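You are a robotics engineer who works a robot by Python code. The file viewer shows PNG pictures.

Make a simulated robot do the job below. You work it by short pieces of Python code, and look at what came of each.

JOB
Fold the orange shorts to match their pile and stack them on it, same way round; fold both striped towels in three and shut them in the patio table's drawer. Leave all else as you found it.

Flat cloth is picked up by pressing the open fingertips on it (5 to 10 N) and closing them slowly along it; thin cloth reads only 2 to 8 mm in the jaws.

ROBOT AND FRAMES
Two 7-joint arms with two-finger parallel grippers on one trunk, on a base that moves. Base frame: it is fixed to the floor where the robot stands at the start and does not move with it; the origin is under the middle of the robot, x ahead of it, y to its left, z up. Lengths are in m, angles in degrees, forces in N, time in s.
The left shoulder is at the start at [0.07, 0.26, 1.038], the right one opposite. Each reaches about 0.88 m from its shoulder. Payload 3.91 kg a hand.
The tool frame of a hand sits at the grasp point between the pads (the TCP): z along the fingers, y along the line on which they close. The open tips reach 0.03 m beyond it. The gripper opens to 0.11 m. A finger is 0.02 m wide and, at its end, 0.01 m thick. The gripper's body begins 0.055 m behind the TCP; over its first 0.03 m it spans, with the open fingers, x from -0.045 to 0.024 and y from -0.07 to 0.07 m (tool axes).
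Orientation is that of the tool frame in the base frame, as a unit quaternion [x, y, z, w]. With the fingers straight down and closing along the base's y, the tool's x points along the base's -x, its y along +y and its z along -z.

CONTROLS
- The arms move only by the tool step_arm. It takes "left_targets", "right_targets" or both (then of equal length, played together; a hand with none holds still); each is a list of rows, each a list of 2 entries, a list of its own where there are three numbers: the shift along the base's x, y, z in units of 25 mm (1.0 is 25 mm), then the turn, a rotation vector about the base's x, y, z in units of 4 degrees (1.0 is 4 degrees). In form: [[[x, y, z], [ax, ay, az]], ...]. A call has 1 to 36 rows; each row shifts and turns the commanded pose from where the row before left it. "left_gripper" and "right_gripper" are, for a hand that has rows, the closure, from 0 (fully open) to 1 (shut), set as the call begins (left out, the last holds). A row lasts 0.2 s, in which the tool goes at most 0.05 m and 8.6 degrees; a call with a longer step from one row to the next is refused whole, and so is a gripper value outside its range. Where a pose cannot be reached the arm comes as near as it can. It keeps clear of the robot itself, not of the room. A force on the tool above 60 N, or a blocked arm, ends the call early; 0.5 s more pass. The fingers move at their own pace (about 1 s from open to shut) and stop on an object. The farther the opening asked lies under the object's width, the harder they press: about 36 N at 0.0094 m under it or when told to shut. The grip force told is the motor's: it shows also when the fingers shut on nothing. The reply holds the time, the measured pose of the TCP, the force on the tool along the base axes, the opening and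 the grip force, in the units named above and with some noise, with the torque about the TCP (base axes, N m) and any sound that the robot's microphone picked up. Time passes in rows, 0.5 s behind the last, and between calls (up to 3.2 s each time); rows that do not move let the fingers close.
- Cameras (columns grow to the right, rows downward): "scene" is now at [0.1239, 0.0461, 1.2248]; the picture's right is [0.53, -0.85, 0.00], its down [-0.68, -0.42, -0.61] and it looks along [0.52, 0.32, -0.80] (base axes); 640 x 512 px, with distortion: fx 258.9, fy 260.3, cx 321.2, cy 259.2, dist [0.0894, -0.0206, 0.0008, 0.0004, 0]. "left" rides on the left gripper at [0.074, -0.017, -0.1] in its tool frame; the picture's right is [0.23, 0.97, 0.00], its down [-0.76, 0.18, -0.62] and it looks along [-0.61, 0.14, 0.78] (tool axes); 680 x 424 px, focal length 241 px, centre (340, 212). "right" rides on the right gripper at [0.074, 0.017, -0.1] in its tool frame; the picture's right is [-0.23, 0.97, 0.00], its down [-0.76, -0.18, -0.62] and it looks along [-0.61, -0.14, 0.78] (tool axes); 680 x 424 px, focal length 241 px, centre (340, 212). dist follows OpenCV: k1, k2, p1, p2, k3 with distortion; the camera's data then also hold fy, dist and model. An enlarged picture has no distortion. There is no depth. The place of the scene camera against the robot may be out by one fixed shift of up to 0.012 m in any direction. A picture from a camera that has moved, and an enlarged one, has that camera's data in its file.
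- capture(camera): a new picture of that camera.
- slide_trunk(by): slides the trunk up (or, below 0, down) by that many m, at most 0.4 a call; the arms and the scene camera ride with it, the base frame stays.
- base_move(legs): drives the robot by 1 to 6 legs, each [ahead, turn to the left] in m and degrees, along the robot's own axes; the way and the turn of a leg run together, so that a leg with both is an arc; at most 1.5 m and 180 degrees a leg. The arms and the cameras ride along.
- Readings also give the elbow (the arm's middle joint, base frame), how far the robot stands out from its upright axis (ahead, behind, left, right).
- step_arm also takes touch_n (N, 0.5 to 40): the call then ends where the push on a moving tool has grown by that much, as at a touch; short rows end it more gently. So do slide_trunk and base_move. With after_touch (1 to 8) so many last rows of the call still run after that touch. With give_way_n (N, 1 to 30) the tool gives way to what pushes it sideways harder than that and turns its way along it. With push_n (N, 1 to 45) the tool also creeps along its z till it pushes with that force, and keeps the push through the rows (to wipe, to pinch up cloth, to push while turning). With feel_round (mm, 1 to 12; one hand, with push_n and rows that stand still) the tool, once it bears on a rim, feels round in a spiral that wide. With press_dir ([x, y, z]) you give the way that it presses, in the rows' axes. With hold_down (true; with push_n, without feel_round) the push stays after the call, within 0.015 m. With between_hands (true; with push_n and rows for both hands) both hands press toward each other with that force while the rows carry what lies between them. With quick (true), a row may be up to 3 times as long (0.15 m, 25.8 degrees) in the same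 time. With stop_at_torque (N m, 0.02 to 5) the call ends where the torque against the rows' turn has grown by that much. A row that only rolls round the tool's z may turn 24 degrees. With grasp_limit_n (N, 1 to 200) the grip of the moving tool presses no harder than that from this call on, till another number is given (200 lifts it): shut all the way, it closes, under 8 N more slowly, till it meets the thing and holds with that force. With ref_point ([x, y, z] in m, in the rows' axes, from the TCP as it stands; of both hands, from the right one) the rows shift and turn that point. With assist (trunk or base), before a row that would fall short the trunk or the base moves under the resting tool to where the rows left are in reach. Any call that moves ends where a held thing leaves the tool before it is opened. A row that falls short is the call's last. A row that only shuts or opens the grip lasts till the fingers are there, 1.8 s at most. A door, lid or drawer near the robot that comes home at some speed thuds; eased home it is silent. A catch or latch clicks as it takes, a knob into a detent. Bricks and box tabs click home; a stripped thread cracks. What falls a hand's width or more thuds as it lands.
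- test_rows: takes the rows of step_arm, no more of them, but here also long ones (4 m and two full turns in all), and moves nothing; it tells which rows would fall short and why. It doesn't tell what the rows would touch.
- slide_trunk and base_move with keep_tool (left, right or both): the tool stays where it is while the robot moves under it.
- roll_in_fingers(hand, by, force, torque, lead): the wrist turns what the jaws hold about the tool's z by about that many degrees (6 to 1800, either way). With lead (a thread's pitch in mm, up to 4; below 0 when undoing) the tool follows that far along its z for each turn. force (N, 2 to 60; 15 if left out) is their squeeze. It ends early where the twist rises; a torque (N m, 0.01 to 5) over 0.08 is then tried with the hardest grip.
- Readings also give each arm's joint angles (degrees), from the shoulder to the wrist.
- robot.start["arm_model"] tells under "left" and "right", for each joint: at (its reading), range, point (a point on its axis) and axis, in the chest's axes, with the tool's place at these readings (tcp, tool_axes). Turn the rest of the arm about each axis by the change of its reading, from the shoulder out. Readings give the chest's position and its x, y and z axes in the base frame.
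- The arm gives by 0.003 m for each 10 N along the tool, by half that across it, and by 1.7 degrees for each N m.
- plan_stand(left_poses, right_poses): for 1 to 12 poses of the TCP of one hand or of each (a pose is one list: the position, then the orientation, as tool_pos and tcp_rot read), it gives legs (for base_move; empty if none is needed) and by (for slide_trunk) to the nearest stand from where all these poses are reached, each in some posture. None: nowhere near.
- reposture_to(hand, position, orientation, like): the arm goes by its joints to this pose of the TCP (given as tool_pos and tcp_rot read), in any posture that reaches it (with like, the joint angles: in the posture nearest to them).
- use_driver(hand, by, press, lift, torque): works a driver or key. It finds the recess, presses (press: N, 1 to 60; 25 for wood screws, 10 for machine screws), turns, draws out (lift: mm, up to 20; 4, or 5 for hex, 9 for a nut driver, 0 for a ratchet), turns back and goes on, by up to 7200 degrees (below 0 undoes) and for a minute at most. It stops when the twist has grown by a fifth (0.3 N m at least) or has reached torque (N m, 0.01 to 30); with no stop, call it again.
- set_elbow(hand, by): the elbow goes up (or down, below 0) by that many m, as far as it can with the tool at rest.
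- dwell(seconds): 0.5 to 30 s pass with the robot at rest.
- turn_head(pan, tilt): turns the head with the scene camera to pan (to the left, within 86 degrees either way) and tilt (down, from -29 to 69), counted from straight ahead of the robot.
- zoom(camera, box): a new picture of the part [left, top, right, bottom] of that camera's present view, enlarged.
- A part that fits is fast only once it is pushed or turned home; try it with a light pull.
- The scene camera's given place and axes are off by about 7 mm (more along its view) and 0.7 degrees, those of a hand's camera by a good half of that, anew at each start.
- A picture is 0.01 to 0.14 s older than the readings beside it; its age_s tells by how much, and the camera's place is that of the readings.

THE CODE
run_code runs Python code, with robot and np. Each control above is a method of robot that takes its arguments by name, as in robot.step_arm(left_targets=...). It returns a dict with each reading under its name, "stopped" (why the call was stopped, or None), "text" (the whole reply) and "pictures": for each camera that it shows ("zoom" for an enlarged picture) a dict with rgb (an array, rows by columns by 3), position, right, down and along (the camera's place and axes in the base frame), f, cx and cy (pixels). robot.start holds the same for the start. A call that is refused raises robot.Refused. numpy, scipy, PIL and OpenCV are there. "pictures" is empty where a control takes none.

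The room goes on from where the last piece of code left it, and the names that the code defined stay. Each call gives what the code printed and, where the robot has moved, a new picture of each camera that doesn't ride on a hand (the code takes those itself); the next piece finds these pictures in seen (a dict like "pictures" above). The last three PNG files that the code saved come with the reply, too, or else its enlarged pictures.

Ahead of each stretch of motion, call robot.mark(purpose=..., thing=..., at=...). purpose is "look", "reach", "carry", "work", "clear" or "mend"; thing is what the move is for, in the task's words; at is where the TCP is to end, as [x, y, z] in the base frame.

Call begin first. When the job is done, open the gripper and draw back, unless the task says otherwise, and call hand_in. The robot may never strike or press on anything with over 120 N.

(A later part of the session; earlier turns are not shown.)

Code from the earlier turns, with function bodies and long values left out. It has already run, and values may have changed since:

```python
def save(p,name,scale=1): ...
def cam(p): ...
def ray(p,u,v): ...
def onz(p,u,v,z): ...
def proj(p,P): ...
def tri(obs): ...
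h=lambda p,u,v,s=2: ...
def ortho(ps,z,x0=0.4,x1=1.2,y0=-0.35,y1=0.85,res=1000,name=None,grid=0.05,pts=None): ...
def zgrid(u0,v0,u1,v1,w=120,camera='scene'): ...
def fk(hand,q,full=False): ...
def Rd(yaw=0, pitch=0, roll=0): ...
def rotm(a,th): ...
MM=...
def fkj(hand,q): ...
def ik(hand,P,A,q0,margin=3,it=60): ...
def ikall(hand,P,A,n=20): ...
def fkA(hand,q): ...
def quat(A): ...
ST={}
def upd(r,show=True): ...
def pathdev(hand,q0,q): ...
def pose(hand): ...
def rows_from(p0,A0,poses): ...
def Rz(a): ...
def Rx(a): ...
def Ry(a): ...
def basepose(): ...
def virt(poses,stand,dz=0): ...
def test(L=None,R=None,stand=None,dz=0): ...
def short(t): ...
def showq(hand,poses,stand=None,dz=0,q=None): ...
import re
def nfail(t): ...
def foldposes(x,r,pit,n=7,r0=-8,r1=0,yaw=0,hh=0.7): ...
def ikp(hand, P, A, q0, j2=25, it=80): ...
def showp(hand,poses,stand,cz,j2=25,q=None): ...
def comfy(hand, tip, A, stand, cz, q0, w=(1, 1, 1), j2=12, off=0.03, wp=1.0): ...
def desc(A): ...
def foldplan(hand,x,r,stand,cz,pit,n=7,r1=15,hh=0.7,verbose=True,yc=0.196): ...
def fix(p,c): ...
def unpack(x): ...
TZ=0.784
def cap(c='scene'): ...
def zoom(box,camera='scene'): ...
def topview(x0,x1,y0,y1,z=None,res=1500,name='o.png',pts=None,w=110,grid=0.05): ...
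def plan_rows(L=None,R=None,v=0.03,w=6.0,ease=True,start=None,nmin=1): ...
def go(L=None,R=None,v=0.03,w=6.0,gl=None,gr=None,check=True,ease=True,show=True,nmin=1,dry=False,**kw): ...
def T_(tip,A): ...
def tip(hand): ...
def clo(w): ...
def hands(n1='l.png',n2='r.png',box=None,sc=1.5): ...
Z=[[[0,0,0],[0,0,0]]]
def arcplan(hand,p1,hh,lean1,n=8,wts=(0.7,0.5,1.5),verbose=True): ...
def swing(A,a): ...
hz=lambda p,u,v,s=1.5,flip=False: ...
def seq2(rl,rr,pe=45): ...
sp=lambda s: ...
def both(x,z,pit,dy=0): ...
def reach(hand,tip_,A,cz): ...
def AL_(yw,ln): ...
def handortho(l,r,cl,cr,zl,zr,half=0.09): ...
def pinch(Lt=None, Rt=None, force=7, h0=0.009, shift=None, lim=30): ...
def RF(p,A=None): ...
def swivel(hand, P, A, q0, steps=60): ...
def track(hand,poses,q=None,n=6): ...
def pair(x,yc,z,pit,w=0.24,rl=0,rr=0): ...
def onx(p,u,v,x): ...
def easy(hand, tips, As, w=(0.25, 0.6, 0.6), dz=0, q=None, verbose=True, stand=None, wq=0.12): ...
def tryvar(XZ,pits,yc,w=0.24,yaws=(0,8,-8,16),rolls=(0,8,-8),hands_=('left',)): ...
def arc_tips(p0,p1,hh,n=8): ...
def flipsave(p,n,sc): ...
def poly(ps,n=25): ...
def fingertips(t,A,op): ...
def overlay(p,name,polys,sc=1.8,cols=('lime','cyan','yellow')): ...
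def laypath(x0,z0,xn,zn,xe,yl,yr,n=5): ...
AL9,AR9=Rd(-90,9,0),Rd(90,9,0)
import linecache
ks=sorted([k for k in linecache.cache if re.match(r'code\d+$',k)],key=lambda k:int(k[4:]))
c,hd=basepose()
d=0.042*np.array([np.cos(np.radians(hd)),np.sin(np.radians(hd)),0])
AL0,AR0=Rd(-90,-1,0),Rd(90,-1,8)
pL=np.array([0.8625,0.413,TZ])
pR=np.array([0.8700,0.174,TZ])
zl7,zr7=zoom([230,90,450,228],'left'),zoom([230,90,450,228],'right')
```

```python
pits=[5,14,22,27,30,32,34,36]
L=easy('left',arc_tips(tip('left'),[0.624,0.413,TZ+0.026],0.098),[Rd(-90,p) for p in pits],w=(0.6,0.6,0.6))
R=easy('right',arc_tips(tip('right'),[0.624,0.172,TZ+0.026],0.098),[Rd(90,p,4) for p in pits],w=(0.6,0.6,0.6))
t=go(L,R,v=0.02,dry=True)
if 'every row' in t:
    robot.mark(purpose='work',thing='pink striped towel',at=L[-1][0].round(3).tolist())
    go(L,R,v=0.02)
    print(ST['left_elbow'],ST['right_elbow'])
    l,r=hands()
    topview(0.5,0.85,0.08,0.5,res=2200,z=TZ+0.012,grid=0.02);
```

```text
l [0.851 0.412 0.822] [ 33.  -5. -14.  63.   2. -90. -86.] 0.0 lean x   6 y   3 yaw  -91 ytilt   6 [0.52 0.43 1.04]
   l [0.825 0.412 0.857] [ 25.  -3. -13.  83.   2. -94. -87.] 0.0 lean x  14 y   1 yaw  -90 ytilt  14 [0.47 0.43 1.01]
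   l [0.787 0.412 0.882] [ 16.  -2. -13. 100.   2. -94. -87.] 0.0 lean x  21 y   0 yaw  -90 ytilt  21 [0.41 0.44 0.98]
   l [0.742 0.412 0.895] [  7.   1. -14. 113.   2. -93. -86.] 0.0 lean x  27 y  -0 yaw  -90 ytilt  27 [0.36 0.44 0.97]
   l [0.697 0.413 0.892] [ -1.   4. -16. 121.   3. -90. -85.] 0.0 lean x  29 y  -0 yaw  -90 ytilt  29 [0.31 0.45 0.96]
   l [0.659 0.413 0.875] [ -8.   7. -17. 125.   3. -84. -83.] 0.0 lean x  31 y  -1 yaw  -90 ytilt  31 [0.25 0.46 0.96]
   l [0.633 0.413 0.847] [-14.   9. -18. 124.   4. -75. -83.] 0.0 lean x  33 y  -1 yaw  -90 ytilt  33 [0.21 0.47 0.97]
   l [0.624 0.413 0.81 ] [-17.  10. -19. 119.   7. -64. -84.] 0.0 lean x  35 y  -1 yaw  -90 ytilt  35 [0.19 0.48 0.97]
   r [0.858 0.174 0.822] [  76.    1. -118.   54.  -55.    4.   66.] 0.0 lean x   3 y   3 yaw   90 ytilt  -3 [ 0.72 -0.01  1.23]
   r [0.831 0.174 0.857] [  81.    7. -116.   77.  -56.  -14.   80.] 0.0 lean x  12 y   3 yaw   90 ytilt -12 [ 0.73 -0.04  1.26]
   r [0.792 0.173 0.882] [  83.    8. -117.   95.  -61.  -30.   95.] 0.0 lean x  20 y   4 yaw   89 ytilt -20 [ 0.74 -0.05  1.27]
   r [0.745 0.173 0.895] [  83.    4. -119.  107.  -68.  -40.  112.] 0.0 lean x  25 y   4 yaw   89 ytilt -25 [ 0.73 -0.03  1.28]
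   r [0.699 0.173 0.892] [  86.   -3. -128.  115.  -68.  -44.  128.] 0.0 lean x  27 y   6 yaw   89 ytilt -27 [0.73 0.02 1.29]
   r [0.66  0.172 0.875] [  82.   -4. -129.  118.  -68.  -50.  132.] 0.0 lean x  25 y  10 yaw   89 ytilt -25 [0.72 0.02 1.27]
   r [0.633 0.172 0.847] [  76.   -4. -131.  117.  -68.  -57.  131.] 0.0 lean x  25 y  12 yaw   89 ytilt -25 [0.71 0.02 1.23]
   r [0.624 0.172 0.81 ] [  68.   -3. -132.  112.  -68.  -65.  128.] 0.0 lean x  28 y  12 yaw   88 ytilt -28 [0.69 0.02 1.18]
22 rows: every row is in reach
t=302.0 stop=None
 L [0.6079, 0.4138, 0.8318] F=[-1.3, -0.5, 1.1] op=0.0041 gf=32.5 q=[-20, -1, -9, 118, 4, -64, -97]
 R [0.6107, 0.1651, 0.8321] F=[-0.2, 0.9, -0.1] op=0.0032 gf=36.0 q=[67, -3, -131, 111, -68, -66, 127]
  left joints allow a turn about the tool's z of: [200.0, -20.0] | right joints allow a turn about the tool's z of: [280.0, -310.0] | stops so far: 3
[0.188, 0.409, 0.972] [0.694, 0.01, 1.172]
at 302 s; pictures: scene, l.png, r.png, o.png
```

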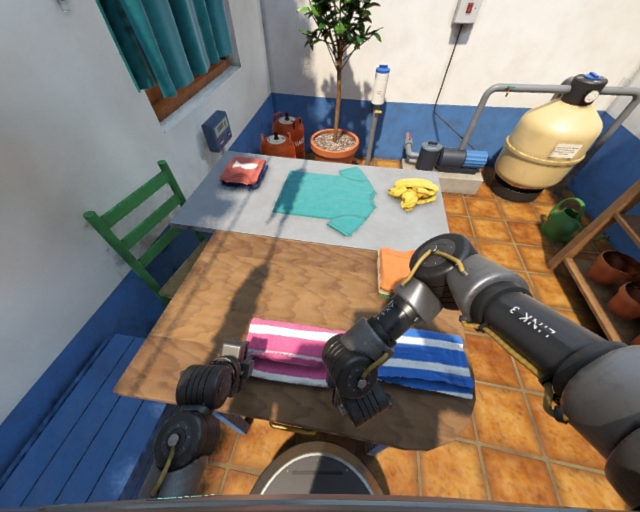

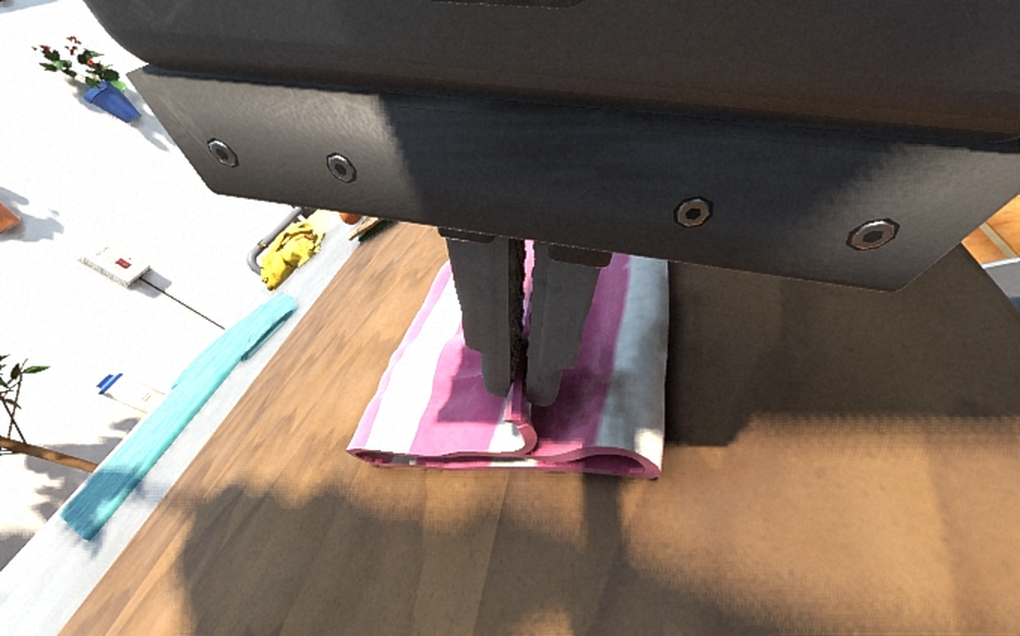

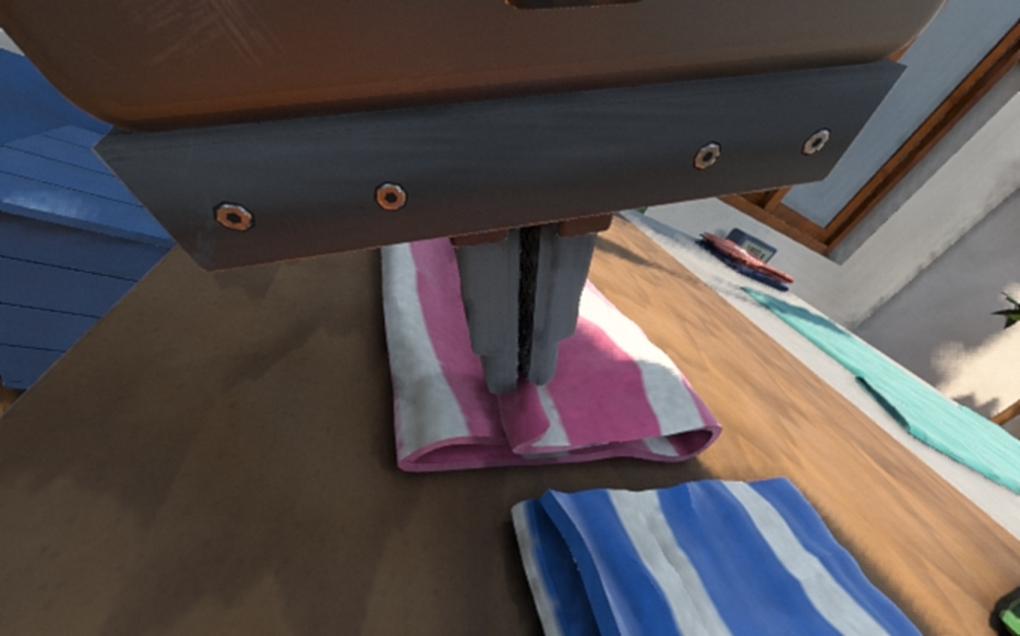

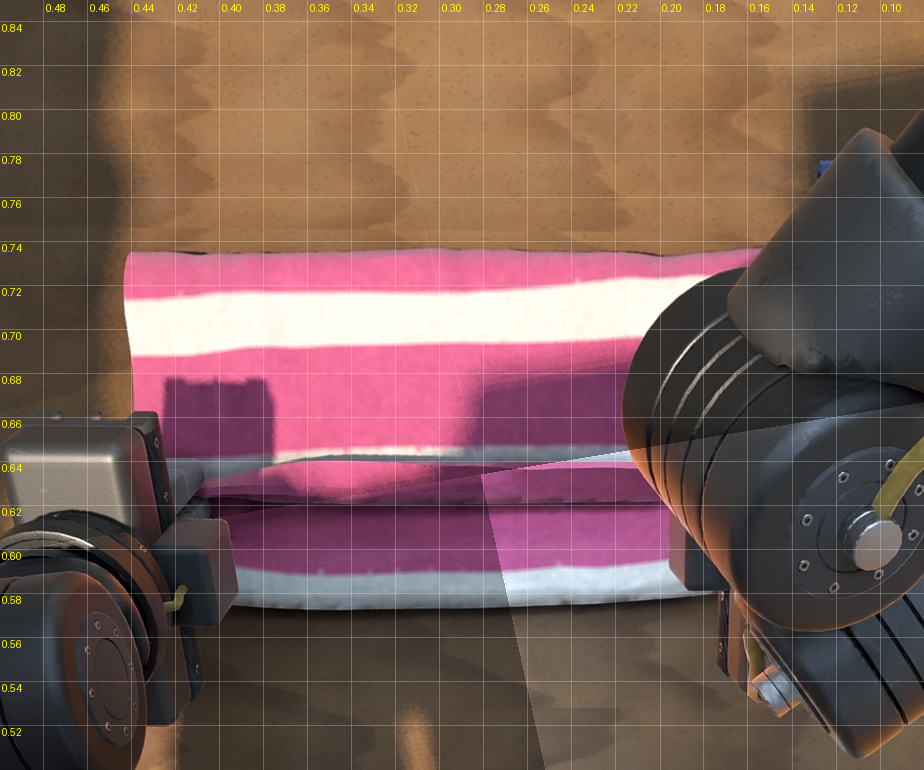

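```python
tl=[[0.616,0.413,TZ+0.024],[0.600,0.413,TZ+0.022],[0.578,0.413,TZ+0.022],[0.561,0.413,TZ+0.030],[0.56,0.416,TZ+0.065]]
tr=[[a,0.172,c_] for a,b,c_ in tl]
pp=[31,24,17,15,15]
L=easy('left',tl,[Rd(-90,p) for p in pp],w=(0.8,0.6,0.6));R=easy('right',tr,[Rd(90,p-4,9) for p in pp],w=(0.8,0.6,0.6))
t=go(L,R,v=0.009,dry=True)
if 'every row' in t:
    robot.mark(purpose='clear',thing='pink striped towel',at=L[-1][0].round(3).tolist())
    go(L,R,v=0.009,gl=clo(0.022),gr=clo(0.022),ease=False)
    l,r=hands()
    topview(0.5,0.85,0.08,0.5,res=2200,z=TZ+0.012,grid=0.02);
```

```text
l [0.616 0.413 0.808] [-19.  -0. -10. 119.   7. -69. -97.] 0.0 lean x  31 y  -1 yaw  -90 ytilt  31 [0.19 0.41 0.97]
   l [0.6   0.413 0.806] [-18.   2. -12. 120.   8. -78. -96.] 0.0 lean x  24 y  -2 yaw  -90 ytilt  24 [0.2  0.42 0.97]
   l [0.578 0.413 0.806] [-16.   4. -15. 122.   8. -87. -92.] 0.0 lean x  17 y  -2 yaw  -90 ytilt  17 [0.21 0.44 0.97]
   l [0.561 0.413 0.814] [-17.   7. -16. 124.   8. -91. -89.] 0.0 lean x  15 y  -1 yaw  -90 ytilt  15 [0.2  0.46 0.97]
   l [0.56  0.416 0.849] [-15.   8. -17. 130.   7. -98. -86.] 0.0 lean x  15 y  -1 yaw  -90 ytilt  15 [0.21 0.47 0.97]
   r [0.616 0.172 0.808] [  68.   -3. -131.  112.  -68.  -62.  130.] 0.0 lean x  25 y  11 yaw   86 ytilt -25 [0.7  0.01 1.18]
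   r [0.6   0.172 0.806] [  68.   -3. -129.  112.  -68.  -56.  129.] 0.0 lean x  20 y   9 yaw   87 ytilt -20 [0.7  0.01 1.18]
   r [0.578 0.172 0.806] [  69.   -1. -127.  114.  -65.  -50.  124.] 0.0 lean x  13 y   8 yaw   88 ytilt -13 [0.7  0.   1.18]
   r [0.561 0.172 0.814] [  69.   -1. -126.  116.  -65.  -48.  126.] 0.0 lean x  11 y   9 yaw   88 ytilt -11 [0.7  0.   1.19]
   r [0.56  0.172 0.849] [  74.   -3. -126.  122.  -68.  -46.  133.] 0.0 lean x  10 y  10 yaw   89 ytilt -10 [0.71 0.02 1.22]
13 rows: every row is in reach
t=304.8 stop=None
 L [0.5523, 0.417, 0.878] F=[-0.9, 0.1, 0.4] op=0.0221 gf=0.1 q=[-14, 10, -20, 130, 11, -98, -87]
 R [0.5551, 0.1668, 0.8774] F=[0.0, -0.1, -0.6] op=0.0221 gf=0.1 q=[72, -2, -123, 122, -72, -46, 133]
  left joints allow a turn about the tool's z of: [80.0, -260.0] | right joints allow a turn about the tool's z of: [40.0, -310.0] | stops so far: 3
at 305 s; pictures: scene, l.png, r.png, o.png
```

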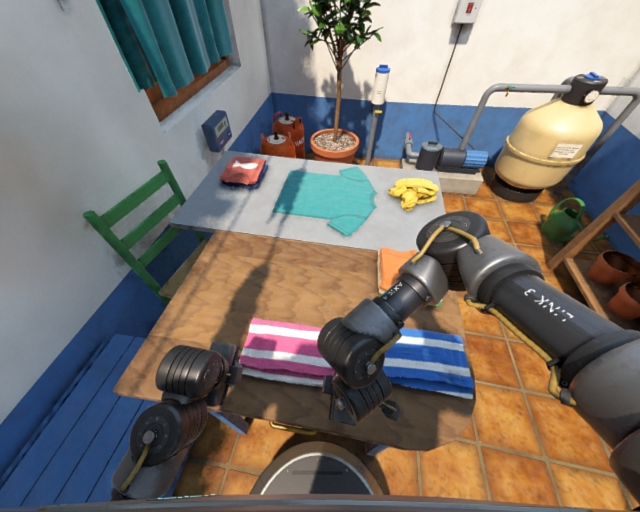

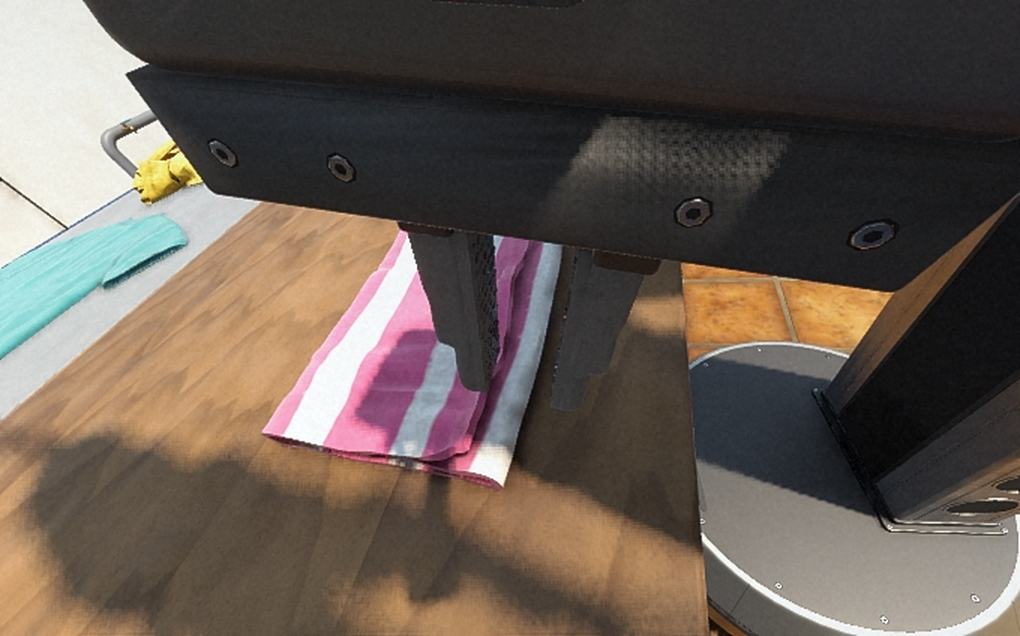

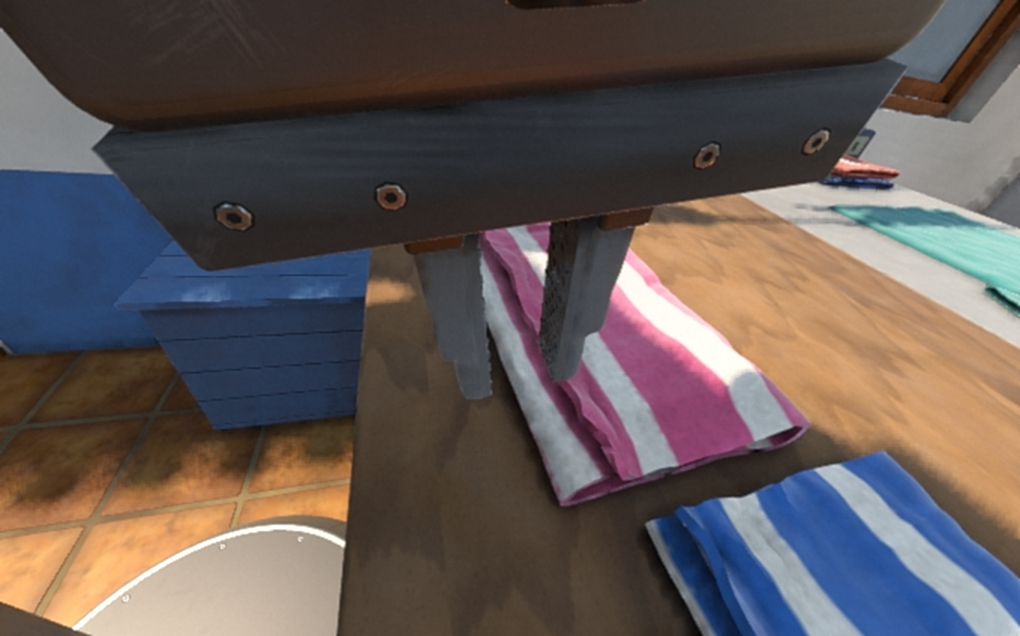

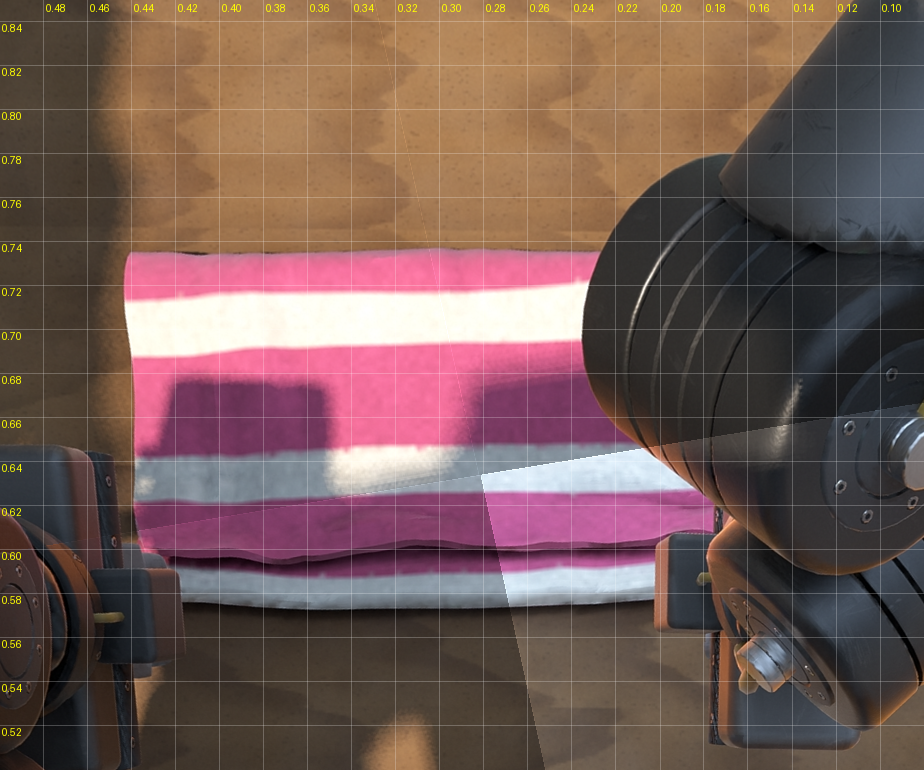

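```python
for hnd in('left','right'): print(hnd,MM[hnd]['rg'].tolist())
print(ST['text'])
qL=np.array(ST['left_joint angles'],float);qRd=np.array([-14,10,20,130,-11,-98,87.])
print(fkj('right',qRd)[0],desc(fkj('right',qRd)[1]),fkj('left',qL)[0],desc(fkj('left',qL)[1]))
```

```text
left [[-66.0, 170.0], [-23.0, 147.0], [-147.0, 147.0], [2.0, 144.0], [-84.0, 84.0], [-115.0, 115.0], [-172.0, 172.0]]
right [[-66.0, 170.0], [-23.0, 147.0], [-147.0, 147.0], [2.0, 144.0], [-84.0, 84.0], [-115.0, 115.0], [-172.0, 172.0]]
clock: 304.8
left_tool_pos: [0.5523, 0.417, 0.878]
left_tcp_rot: [0.701, 0.701, 0.087, 0.098]
left_force: [-0.9, 0.1, 0.4]
left_ft_torque: [0.02, -0.09, -0.03]
left_opening: 0.0221
left_finger_force: 0.1
left_joint angles: [-14.5, 9.8, -19.5, 130.3, 10.8, -98.5, -87.2]
left_elbow: [0.213, 0.477, 0.967]
right_tool_pos: [0.5551, 0.1668, 0.8774]
right_tcp_rot: [-0.698, 0.705, -0.006, 0.125]
right_force: [0.0, -0.1, -0.6]
right_ft_torque: [0.03, -0.01, -0.02]
right_opening: 0.0221
right_finger_force: 0.1
right_joint angles: [72.3, -1.8, -123.1, 122.3, -71.6, -46.5, 133.4]
right_elbow: [0.709, 0.01, 1.206]
left joints allow a turn about the tool's z of: [80.0, -260.0]
right joints allow a turn about the tool's z of: [40.0, -310.0]
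trunk travel left (down, up): [-0.847, 0.093]
robot x, y, heading: [0.2546, 0.1673, 8.8]
stands out: [0.5, 0.28, 0.38, 0.33]
chest position: [0.2561, 0.1659, 1.3373]
chest axes: [[0.9885, 0.1514, -0.0003], [-0.1514, 0.9885, -0.0003], [0.0002, 0.0003, 1.0]]
head pan, tilt: [0.0, 50.1]
stops so far: 3
[ 0.3454 -0.4455 -0.417 ] lean x  16 y -21 yaw  -88 ytilt  17 [ 0.3308  0.2034 -0.4589] lean x  15 y  -3 yaw  -99 ytilt  15
at 305 s; pictures: none, as the robot has not moved
```

```python
def keyseq(side):
    o=0.108 if side=='left' else -0.108
    yb=-0.018+o;yd=0.265+o;yp=0.295+o
    T=[[0.645,yb,0.84],[0.645,yb,0.786],[0.66,yb,0.90],[0.66,yb,0.97],[0.56,(yb+yd)/2,0.97],[0.46,yd,0.95],[0.46,yd,0.84],[0.39,yd,0.75],[0.33,yd,0.69],[0.30,yd,0.70],[0.36,yd,0.84],[0.60,yp,0.84],[0.60,yp,0.786]]
    P=[0,0,20,25,20,15,15,15,10,0,0,0,0]
    W=[(1.0 if i in(1,12) else 0.3,0.3,0.6) for i in range(len(T))]
    return T,[Rd(-90 if side=='left' else 90,p) for p in P],W
for st,dz in (((0.02,0.135,0),-0.15),):
    print('==',st,dz)
    T,A,W=keyseq('left');easy('left',T,A,w=W,dz=dz,stand=st,q=np.array([20,0,-10,70,5,-90,-90.]))
    T,A,W=keyseq('right');easy('right',T,A,w=W,dz=dz,stand=st,q=np.array([20,0,-10,70,5,-90,-90.]))
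    easy('right',T,A,w=W,dz=dz,stand=st,q=np.array([75,0,-120,70,-55,-10,80.]))
```

```text
== (0.02, 0.135, 0) -0.15
   l [0.645 0.09  0.84 ] [ 39.  -6. -51.  86.  12. -91. -52.] 0.0 lean x  36 y  -3 yaw  -91 ytilt  36 [0.34 0.33 0.91]
   l [0.645 0.09  0.786] [ 41. -17. -32.  65.  -3. -96. -52.] 0.0 lean x  16 y   1 yaw  -91 ytilt  16 [0.34 0.27 0.93]
   l [0.66 0.09 0.9 ] [ 45.  -5. -52.  90.   4. -94. -42.] 0.0 lean x  42 y  -2 yaw  -90 ytilt  42 [0.37 0.34 0.93]
   l [0.66 0.09 0.97] [  51.   -4.  -55.   95.   12. -100.  -46.] 0.0 lean x  47 y  -1 yaw  -89 ytilt  47 [0.39 0.34 0.97]
   l [0.56  0.231 0.97 ] [  38.   19.  -54.  133.   23. -102.  -53.] 0.0 lean x  51 y -10 yaw  -85 ytilt  51 [0.33 0.5  0.91]
   l [0.46  0.373 0.95 ] [  45.   42.  -72.  143.   71. -114.  -80.] 0.047 lean x  36 y  -6 yaw  -87 ytilt  36 [0.31 0.63 0.98]
   l [0.46  0.373 0.84 ] [  36.   44.  -79.  141.   68. -103.  -74.] 0.001 lean x  32 y  -3 yaw  -90 ytilt  32 [0.27 0.64 0.95]
   l [0.39  0.373 0.75 ] [  27.   43.  -83.  136.   68. -102.  -73.] 0.0 lean x  20 y   0 yaw  -90 ytilt  20 [0.23 0.63 0.92]
   l [0.33  0.373 0.69 ] [  24.   41.  -93.  132.   68. -100.  -67.] 0.0 lean x  13 y   4 yaw  -90 ytilt  13 [0.21 0.62 0.91]
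   l [0.3   0.373 0.7  ] [  21.   43.  -92.  136.   68. -102.  -67.] 0.0 lean x   9 y   2 yaw  -90 ytilt   9 [0.2  0.63 0.91]
   l [0.36  0.373 0.84 ] [  35.   44.  -84.  143.   72. -114.  -73.] 0.047 lean x  16 y  -3 yaw  -89 ytilt  16 [0.26 0.63 0.95]
   l [0.6   0.403 0.84 ] [  36.   31.  -59.  114.   63. -102.  -95.] 0.0 lean x  36 y   9 yaw  -93 ytilt  36 [0.3  0.57 0.92]
   l [0.6   0.403 0.786] [  32.   19.  -41.   99.   40. -110.  -99.] 0.0 lean x  17 y  14 yaw  -97 ytilt  16 [0.3  0.5  0.89]
   r [ 0.645 -0.126  0.84 ] [  34.   19.  -39.  102.   32. -103.  -87.] 0.0 lean x  30 y -13 yaw   94 ytilt -30 [ 0.31 -0.23  0.9 ]
   r [ 0.645 -0.126  0.786] [  35.    6.  -18.   84.   19. -109.  -96.] 0.0 lean x   9 y  -7 yaw   92 ytilt  -9 [ 0.33 -0.16  0.89]
   r [ 0.66  -0.126  0.9  ] [  35.   19.  -34.  108.   36. -102.  -92.] 0.0 lean x  37 y  -8 yaw   92 ytilt -38 [ 0.32 -0.23  0.9 ]
   r [ 0.66  -0.126  0.97 ] [  36.   19.  -29.  117.   38. -102.  -95.] 0.0 lean x  47 y  -4 yaw   91 ytilt -47 [ 0.32 -0.23  0.91]
   r [0.56  0.016 0.97 ] [  37.   21.  -53.  135.   45. -103.  -74.] 0.0 lean x  48 y  13 yaw   86 ytilt -49 [ 0.32 -0.24  0.91]
   r [0.46  0.157 0.95 ] [  41.   12.  -74.  138.   46. -103.  -52.] 0.0 lean x  36 y  28 yaw   83 ytilt -39 [ 0.34 -0.17  0.91]
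   r [0.46  0.157 0.84 ] [  42.   11.  -87.  124.   50. -102.  -48.] 0.0 lean x  33 y  15 yaw   87 ytilt -33 [ 0.34 -0.17  0.91]
   r [0.39  0.157 0.75 ] [  44.    9. -108.  119.   60. -102.  -39.] 0.0 lean x  27 y  10 yaw   89 ytilt -27 [ 0.34 -0.15  0.91]
   r [0.33  0.157 0.69 ] [  45.    3. -126.  113.   68. -101.  -29.] 0.0 lean x  25 y   6 yaw   89 ytilt -25 [ 0.34 -0.12  0.91]
   r [0.3   0.157 0.7  ] [  45.    3. -128.  119.   68. -101.  -25.] 0.0 lean x  21 y   9 yaw   88 ytilt -21 [ 0.35 -0.12  0.91]
   r [0.36  0.157 0.84 ] [  56.   10. -116.  138.   68. -103.  -28.] 0.0 lean x  23 y  22 yaw   85 ytilt -23 [ 0.4  -0.16  0.97]
   r [0.6   0.187 0.84 ] [  45.   -4.  -72.   89.   44. -101.  -61.] 0.0 lean x  36 y  -1 yaw   89 ytilt -36 [ 0.36 -0.07  0.93]
   r [0.6   0.187 0.786] [  37.  -15.  -44.   74.   26. -102.  -69.] 0.0 lean x  15 y  -1 yaw   90 ytilt -15 [ 0.33 -0.01  0.91]
   r [ 0.645 -0.126  0.84 ] [  99.   22. -122.   76.  -64.    9.   56.] 0.0 lean x   4 y  -4 yaw   89 ytilt  -4 [ 0.45 -0.24  1.23]
   r [ 0.645 -0.126  0.786] [  92.   20. -124.   67.  -60.   14.   50.] 0.0 lean x   0 y  -0 yaw   90 ytilt  -0 [ 0.46 -0.23  1.19]
   r [ 0.66  -0.126  0.9  ] [ 105.   28. -119.   86.  -62.    4.   58.] 0.0 lean x  13 y   0 yaw   90 ytilt -13 [ 0.43 -0.28  1.26]
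   r [ 0.66  -0.126  0.97 ] [ 112.   32. -116.   96.  -64.   -2.   63.] 0.0 lean x  21 y   0 yaw   90 ytilt -21 [ 0.41 -0.3   1.3 ]
   r [0.56  0.016 0.97 ] [ 113.   19. -110.  111.  -68.    0.   89.] 0.0 lean x  15 y   4 yaw   91 ytilt -16 [ 0.43 -0.22  1.32]
   r [0.46  0.157 0.95 ] [ 112.   -2. -105.  113.  -68.    3.  113.] 0.0 lean x  11 y   4 yaw   91 ytilt -11 [ 0.44 -0.08  1.32]
   r [0.46  0.157 0.84 ] [  96.   -3. -110.  108.  -68.  -12.  110.] 0.0 lean x  11 y   5 yaw   90 ytilt -11 [ 0.46 -0.07  1.22]
   r [0.39  0.157 0.75 ] [  81.   -3. -113.  110.  -68.  -25.  111.] 0.0 lean x   7 y   7 yaw   91 ytilt  -8 [ 0.46 -0.07  1.12]
   r [0.33  0.157 0.69 ] [  70.   -3. -114.  109.  -68.  -33.  109.] 0.0 lean x   4 y   8 yaw   90 ytilt  -4 [ 0.44 -0.07  1.04]
   r [0.3   0.157 0.7  ] [  70.   -3. -113.  111.  -68.  -27.  111.] 0.0 lean x  -3 y   8 yaw   90 ytilt   3 [ 0.44 -0.08  1.05]
   r [0.36  0.157 0.84 ] [  93.   -3. -106.  119.  -68.   -7.  120.] 0.0 lean x  -1 y   6 yaw   90 ytilt   1 [ 0.47 -0.08  1.2 ]
   r [0.6   0.187 0.84 ] [  94.   -3. -112.   78.  -57.   -2.   84.] 0.0 lean x  12 y  10 yaw   87 ytilt -12 [ 0.47 -0.07  1.2 ]
   r [0.6   0.187 0.786] [  86.   -4. -110.   63.  -56.    9.   71.] 0.0 lean x   1 y  15 yaw   89 ytilt  -1 [ 0.46 -0.07  1.15]
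at 305 s; pictures: none, as the robot has not moved
```

```python
def pullseq(y=0.29,x1=0.225):
    xs=[0.43,0.485,0.43,0.37,0.31,0.26,x1];ps=[60,60,55,42,28,15,8]
    return [np.array([x,y,0.705])+0.018*Rd(-90,p)[:,2] for x,p in zip(xs,ps)],[Rd(-90,p) for p in ps]
for st,dz in (((0.086,0.161,-5.3),0),((0.085,0.113,-5),0)):
    print('==',st,dz)
    T,A=pullseq();P0=easy('left',T,A,w=(0.4,0.8,0.8),dz=dz,stand=st)
    print(short(test(P0,None,stand=st)))
    T,A,W=keyseq('left');PL=easy('left',T,A,w=W,dz=dz,stand=st,q=np.array([20,0,-10,70,5,-90,-90.]))
    T,A,W=keyseq('right');PR=easy('right',T,A,w=W,dz=dz,stand=st,q=np.array([75,0,-120,70,-55,-10,80.]))
    print(short(test(PL,PR,stand=st)))
```

```text
02]
   l [0.265 0.29  0.688] [-39.  -1. -30. 107.  41. -47. -99.] 0.0 lean x  17 y  -0 yaw  -90 ytilt  17 [-0.04  0.41  1.03]
   l [0.228 0.29  0.687] [ -40.   -1.  -31.  108.   45.  -54. -104.] 0.0 lean x  10 y  -0 yaw  -90 ytilt  10 [-0.05  0.41  1.03]
every row is in reach
   l [0.645 0.09  0.84 ] [ 25.  -5. -45.  80.   6. -82. -47.] 0.0 lean x  23 y  -5 yaw  -91 ytilt  24 [0.35 0.34 1.01]
   l [0.645 0.09  0.786] [ 39.  -5. -30.  49. -59. -59.   1.] 0.0 lean x   4 y -17 yaw  -90 ytilt   4 [0.43 0.34 1.06]
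   l [0.66 0.09 0.9 ] [ 35.  -3. -37.  82. -61. -83.  13.] 0.0 lean x  27 y  -7 yaw  -90 ytilt  27 [0.41 0.35 1.04]
   l [0.66 0.09 0.97] [ 34.  -3. -40.  95. -55. -94.   9.] 0.0 lean x  38 y  -5 yaw  -89 ytilt  38 [0.41 0.35 1.04]
   l [0.56  0.231 0.97 ] [   9.    7.  -28.  130.  -45. -101.  -13.] 0.0 lean x  41 y  -4 yaw  -88 ytilt  41 [0.27 0.44 0.97]
   l [0.46  0.373 0.95 ] [ -10.   -3.   -1.  143.  -68. -114.  -23.] 0.008 lean x  33 y  16 yaw  -93 ytilt  34 [0.14 0.4  0.96]
   l [0.46  0.373 0.84 ] [-12.  -3.   7. 127. -63. -99. -29.] 0.0 lean x  20 y   8 yaw  -90 ytilt  20 [0.13 0.4  0.96]
   l [0.39  0.373 0.75 ] [-19.   1.   8. 116. -63. -86. -28.] 0.0 lean x   9 y   0 yaw  -90 ytilt   9 [0.09 0.43 0.97]
   l [0.33  0.373 0.69 ] [-23.   6.   4. 106. -57. -77. -29.] 0.0 lean x   0 y  -4 yaw  -90 ytilt   0 [0.07 0.47 0.98]
   l [0.3   0.373 0.7  ] [-27.   6.   2. 110. -57. -81. -28.] 0.0 lean x  -1 y  -2 yaw  -90 ytilt  -1 [0.04 0.47 0.99]
   l [0.36  0.373 0.84 ] [ -26.   -2.    2.  136.  -46. -102.  -42.] 0.0 lean x  12 y   7 yaw  -90 ytilt  12 [0.04 0.41 0.98]
   l [0.6   0.403 0.84 ] [   9.   -2.   12.  104.  -41. -101.  -56.] 0.0 lean x  13 y   5 yaw  -90 ytilt  13 [0.27 0.4  0.97]
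   l [0.6   0.403 0.786] [  14.   -2.   15.   88.  -37. -102.  -63.] 0.0 lean x   1 y   1 yaw  -90 ytilt   1 [0.3  0.4  0.98]
   r [ 0.645 -0.126  0.84 ] [  84.   16. -128.   72.  -53.    1.   55.] 0.0 lean x   3 y  -4 yaw   89 ytilt  -3 [ 0.49 -0.22  1.28]
   r [ 0.645 -0.126  0.786] [  77.   14. -129.   60.  -47.    7.   49.] 0.0 lean x   0 y  -1 yaw   90 ytilt  -0 [ 0.48 -0.21  1.24]
   r [ 0.66  -0.126  0.9  ] [  91.   25. -125.   86.  -48.   -7.   56.] 0.0 lean x  12 y   1 yaw   90 ytilt -12 [ 0.47 -0.27  1.32]
   r [ 0.66  -0.126  0.97 ] [  98.   31. -124.  101.  -49.  -16.   61.] 0.0 lean x  21 y   1 yaw   90 ytilt -21 [ 0.45 -0.31  1.37]
   r [0.56  0.016 0.97 ] [  97.   18. -120.  116.  -55.  -21.   86.] 0.0 lean x  15 y   7 yaw   91 ytilt -15 [ 0.49 -0.23  1.37]
   r [0.46  0.157 0.95 ] [  91.   -3. -113.  117.  -62.  -21.  109.] 0.0 lean x   8 y  10 yaw   91 ytilt  -9 [ 0.51 -0.09  1.33]
   r [0.46  0.157 0.84 ] [  72.   -3. -116.  103.  -64.  -35.   97.] 0.0 lean x  11 y   7 yaw   90 ytilt -11 [ 0.49 -0.09  1.21]
   r [0.39  0.157 0.75 ] [  55.   -3. -117.   95.  -62.  -48.   90.] 0.0 lean x  11 y   5 yaw   90 ytilt -11 [ 0.44 -0.08  1.11]
   r [0.33  0.157 0.69 ] [  44.   -3. -117.   87.  -58.  -53.   81.] 0.0 lean x   9 y   3 yaw   90 ytilt  -9 [ 0.39 -0.08  1.06]
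   r [0.3   0.157 0.7  ] [  43.   -3. -114.   89.  -64.  -47.   84.] 0.0 lean x   1 y   3 yaw   90 ytilt  -1 [ 0.38 -0.08  1.05]
   r [0.36  0.157 0.84 ] [  67.   -3. -113.  110.  -68.  -29.  104.] 0.0 lean x  -2 y   8 yaw   91 ytilt   2 [ 0.48 -0.09  1.18]
   r [0.6   0.187 0.84 ] [  72.   -4. -107.   74.  -54.  -21.   69.] 0.0 lean x  12 y  11 yaw   87 ytilt -11 [ 0.49 -0.08  1.21]
   r [0.6   0.187 0.786] [  64.   -4. -102.   56.  -51.   -7.   53.] 0.0 lean x   2 y  18 yaw   88 ytilt  -2 [ 0.47 -0.08  1.16]
left : row 2, 6, 7 (row 2: the arm would meet the robot's body; short by 0.017 m and 7.0 degrees; another posture of the arm reaches the last pose)
== (0.085, 0.113, -5) 0
   l [0.446 0.29  0.696] [-26.   6. -24.  95.  26. -22. -83.] 0.0 lean x  47 y  -1 yaw  -90 ytilt  47 [0.04 0.41 0.99]
   l [0.501 0.29  0.696] [-20.   5. -24.  85.  27.  -9. -81.] 0.0 lean x  57 y  -0 yaw  -90 ytilt  57 [0.08 0.4  0.97]
   l [0.445 0.29  0.695] [-27.   5. -25.  89.  28.  -8. -82.] 0.0 lean x  55 y  -0 yaw  -90 ytilt  55 [0.04 0.4  0.99]
   l [0.382 0.29  0.692] [-33.   6. -26.  98.  29. -20. -85.] 0.0 lean x  44 y  -0 yaw  -90 ytilt  44 [-0.    0.41  1.01]
   l [0.318 0.29  0.689] [-38.   6. -26. 105.  30. -35. -88.] 0.0 lean x  30 y  -0 yaw  -90 ytilt  30 [-0.03  0.41  1.02]
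   l [0.265 0.29  0.688] [-41.   6. -26. 110.  32. -50. -92.] 0.0 lean x  17 y  -0 yaw  -90 ytilt  17 [-0.04  0.41  1.03]
   l [0.228 0.29  0.687] [-42.   5. -26. 111.  34. -58. -94.] 0.0 lean x   9 y  -0 yaw  -90 ytilt   9 [-0.05  0.41  1.04]
every row is in reach
   l [0.645 0.09  0.84 ] [ 25.  -5. -40.  81.  12. -90. -58.] 0.0 lean x  18 y  -1 yaw  -91 ytilt  18 [0.35 0.3  1.01]
   l [0.645 0.09  0.786] [ 29.  -9. -27.  63. -21. -86. -36.] 0.0 lean x   7 y   1 yaw  -91 ytilt   7 [0.37 0.28 1.03]
   l [0.66 0.09 0.9 ] [ 28.  -3. -36.  88. -17. -96. -32.] 0.0 lean x  23 y   0 yaw  -90 ytilt  23 [0.37 0.31 1.02]
   l [0.66 0.09 0.97] [  29.   -3.  -35.  100.  -16. -101.  -34.] 0.0 lean x  30 y  -2 yaw  -90 ytilt  30 [0.38 0.31 1.02]
   l [0.56  0.231 0.97 ] [   7.   12.  -27.  132.  -12. -102.  -44.] 0.0 lean x  35 y  -4 yaw  -89 ytilt  35 [0.25 0.43 0.97]
   l [0.46  0.373 0.95 ] [   4.   40.  -42.  143.   46. -114.  -75.] 0.009 lean x  17 y   1 yaw  -89 ytilt  17 [0.24 0.59 1.04]
   l [0.46  0.373 0.84 ] [  -2.   34.  -44.  127.   48. -100.  -81.] 0.0 lean x  14 y   6 yaw  -90 ytilt  14 [0.21 0.56 1.01]
   l [0.39  0.373 0.75 ] [-13.  30. -46. 117.  50. -84. -81.] 0.0 lean x  12 y   8 yaw  -90 ytilt  12 [0.14 0.54 1.  ]
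   l [0.33  0.373 0.69 ] [-21.  26. -44. 108.  44. -74. -77.] 0.0 lean x  10 y  10 yaw  -90 ytilt  10 [0.09 0.52 1.  ]
   l [0.3   0.373 0.7  ] [-24.  24. -39. 112.  41. -80. -81.] 0.0 lean x   3 y   9 yaw  -90 ytilt   3 [0.07 0.52 1.01]
   l [0.36  0.373 0.84 ] [ -20.   31.  -32.  136.   41. -102.  -83.] 0.0 lean x   6 y   1 yaw  -90 ytilt   6 [0.11 0.55 1.01]
   l [0.6   0.403 0.84 ] [   9.   17.  -18.  104.   33. -101.  -99.] 0.0 lean x  12 y   8 yaw  -90 ytilt  12 [0.27 0.46 0.98]
   l [0.6   0.403 0.786] [  13.    9.   -8.   88.   29. -101. -107.] 0.0 lean x   1 y   5 yaw  -90 ytilt   1 [0.3  0.41 0.98]
   r [ 0.645 -0.126  0.84 ] [  83.   12. -126.   72.  -54.    0.   59.] 0.0 lean x   3 y  -3 yaw   89 ytilt  -3 [ 0.5  -0.24  1.28]
   r [ 0.645 -0.126  0.786] [  77.   10. -128.   60.  -48.    6.   52.] 0.0 lean x   0 y  -0 yaw   90 ytilt  -0 [ 0.49 -0.22  1.23]
   r [ 0.66  -0.126  0.9  ] [  90.   20. -124.   86.  -50.   -8.   61.] 0.0 lean x  12 y   0 yaw   90 ytilt -12 [ 0.49 -0.29  1.32]
   r [ 0.66  -0.126  0.97 ] [  97.   25. -122.  100.  -52.  -17.   68.] 0.0 lean x  21 y   1 yaw   90 ytilt -21 [ 0.47 -0.32  1.37]
   r [0.56  0.016 0.97 ] [  96.   10. -117.  113.  -58.  -20.   92.] 0.0 lean x  15 y   6 yaw   91 ytilt -15 [ 0.5  -0.22  1.36]
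   r [0.46  0.157 0.95 ] [  84.   -4. -106.  112.  -64.  -24.  104.] 0.0 lean x   8 y  15 yaw   91 ytilt  -8 [ 0.51 -0.13  1.29]
   r [0.46  0.157 0.84 ] [  66.   -4. -107.   98.  -64.  -38.   89.] 0.0 lean x  11 y  12 yaw   90 ytilt -11 [ 0.47 -0.13  1.18]
   r [0.39  0.157 0.75 ] [  49.   -4. -108.   90.  -61.  -52.   78.] 0.0 lean x  11 y   9 yaw   90 ytilt -11 [ 0.41 -0.12  1.08]
   r [0.33  0.157 0.69 ] [  37.   -3. -107.   82.  -54.  -57.   67.] 0.0 lean x   9 y   6 yaw   90 ytilt  -9 [ 0.35 -0.12  1.03]
   r [0.3   0.157 0.7  ] [  34.   -3. -101.   84.  -63.  -55.   70.] 0.0 lean x   2 y   6 yaw   90 ytilt  -2 [ 0.34 -0.12  1.02]
   r [0.36  0.157 0.84 ] [  62.   -3. -106.  106.  -68.  -32.   97.] 0.0 lean x  -2 y  14 yaw   91 ytilt   2 [ 0.46 -0.13  1.15]
   r [0.6   0.187 0.84 ] [ 66.  -4. -99.  71. -51. -25.  61.] 0.0 lean x  13 y  18 yaw   86 ytilt -13 [ 0.48 -0.12  1.18]
   r [0.6   0.187 0.786] [ 59.  -5. -95.  53. -46.  -8.  46.] 0.0 lean x   4 y  26 yaw   87 ytilt  -2 [ 0.45 -0.12  1.14]
left : row 6 (row 6: joint 4, 6 at its end (1 is at the shoulder); short by 0.01 m and 1.0 degrees; another posture of the arm reaches the last pose)
at 305 s; pictures: scene
```

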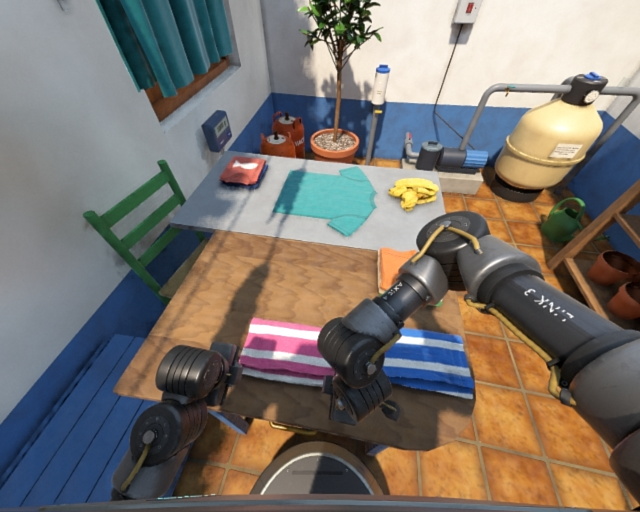

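```python
robot.mark(purpose='reach',thing="patio table's drawer",at=[0.44,0.28,0.88])
upd(robot.base_move(legs=[[-0.04,17],[-0.10,0],[-0.04,-32]]));print(basepose(),tip('left'),tip('right'))
s=cap();save(s,'s.png',1.8)
l,r=hands()
```

```text
t=308.7 stop=None
 L [0.4425, 0.2691, 0.8776] F=[-0.7, 0.4, 0.4] op=0.0221 gf=0.1 q=[-14, 10, -20, 130, 11, -98, -87]
 R [0.3788, 0.0274, 0.8778] F=[-0.2, 0.1, -0.2] op=0.0221 gf=0.1 q=[72, -2, -123, 122, -72, -46, 133]
  stops so far: 3
(array([0.0904, 0.1049, 1.3373]), np.float64(-6.488249066003842)) [0.4499 0.2666 0.8486] [0.3854 0.0309 0.8487]
at 309 s; pictures: scene, s.png, l.png, r.png
```

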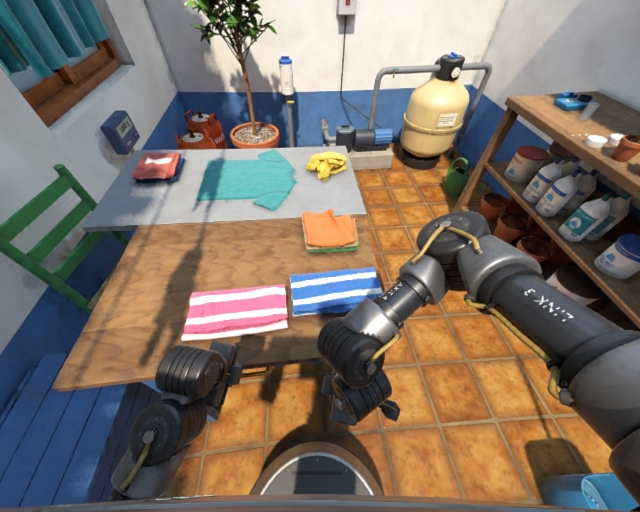

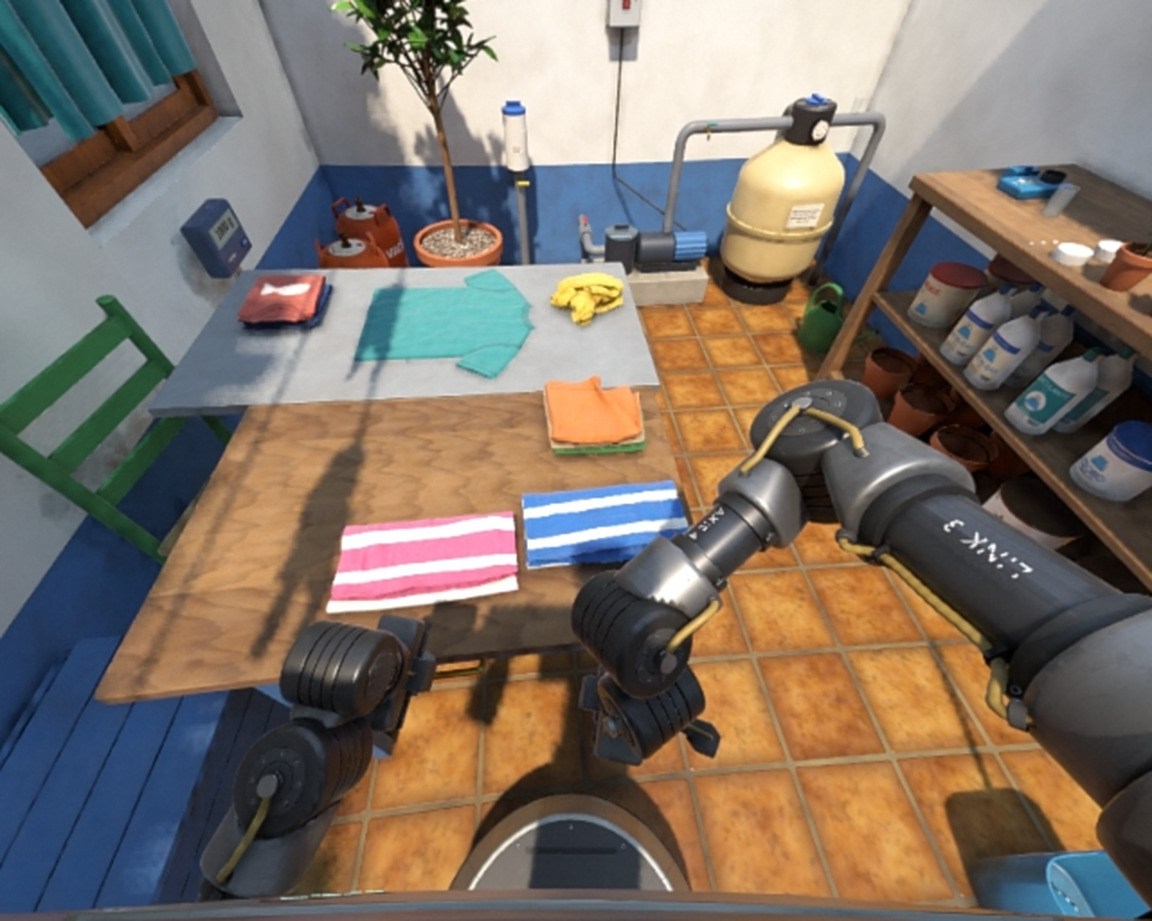

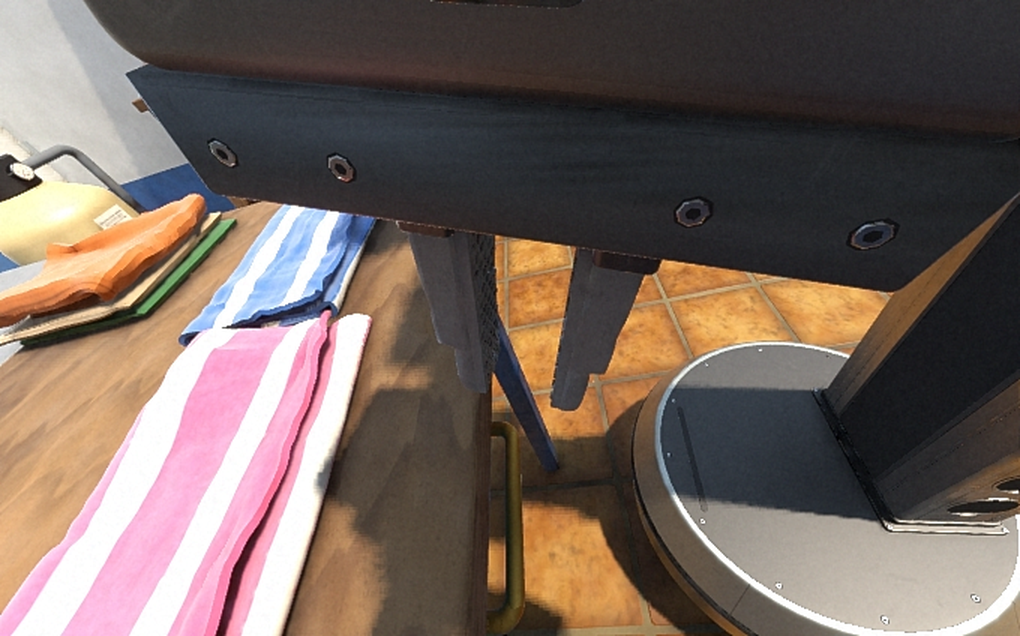

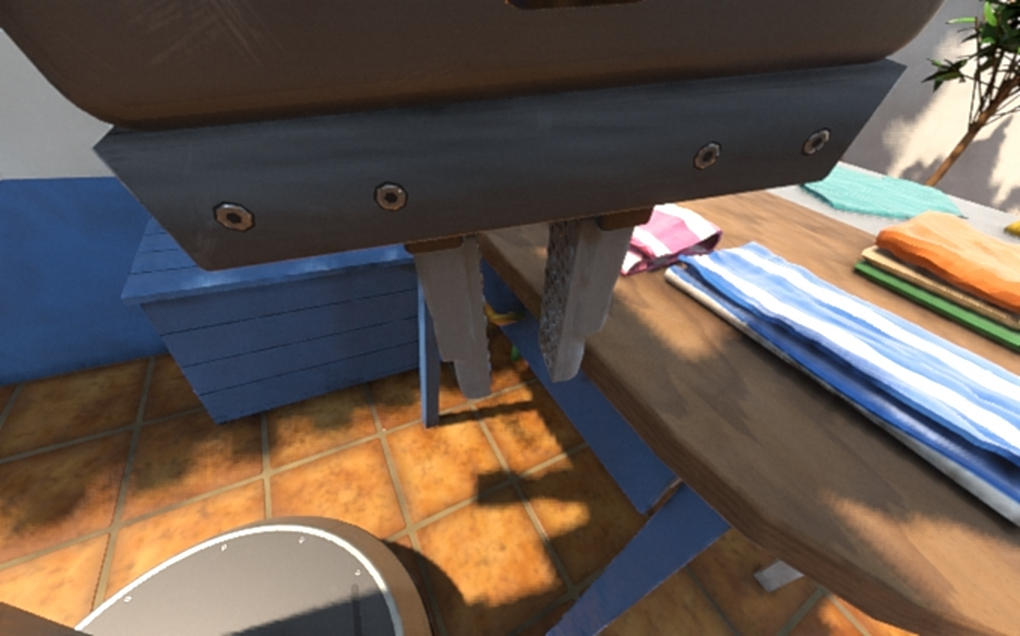

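```python
zh=zoom([215,345,290,400]);save(zh,'z1.png',1.6)
zhl=zoom([280,0,400,170],'left');flipsave(zhl,'l2.png',1.6)
zhr=zoom([300,180,390,240],'right');flipsave(zhr,'r2.png',1.6)
```

```text
at 309 s; pictures: z1.png, l2.png, r2.png
```

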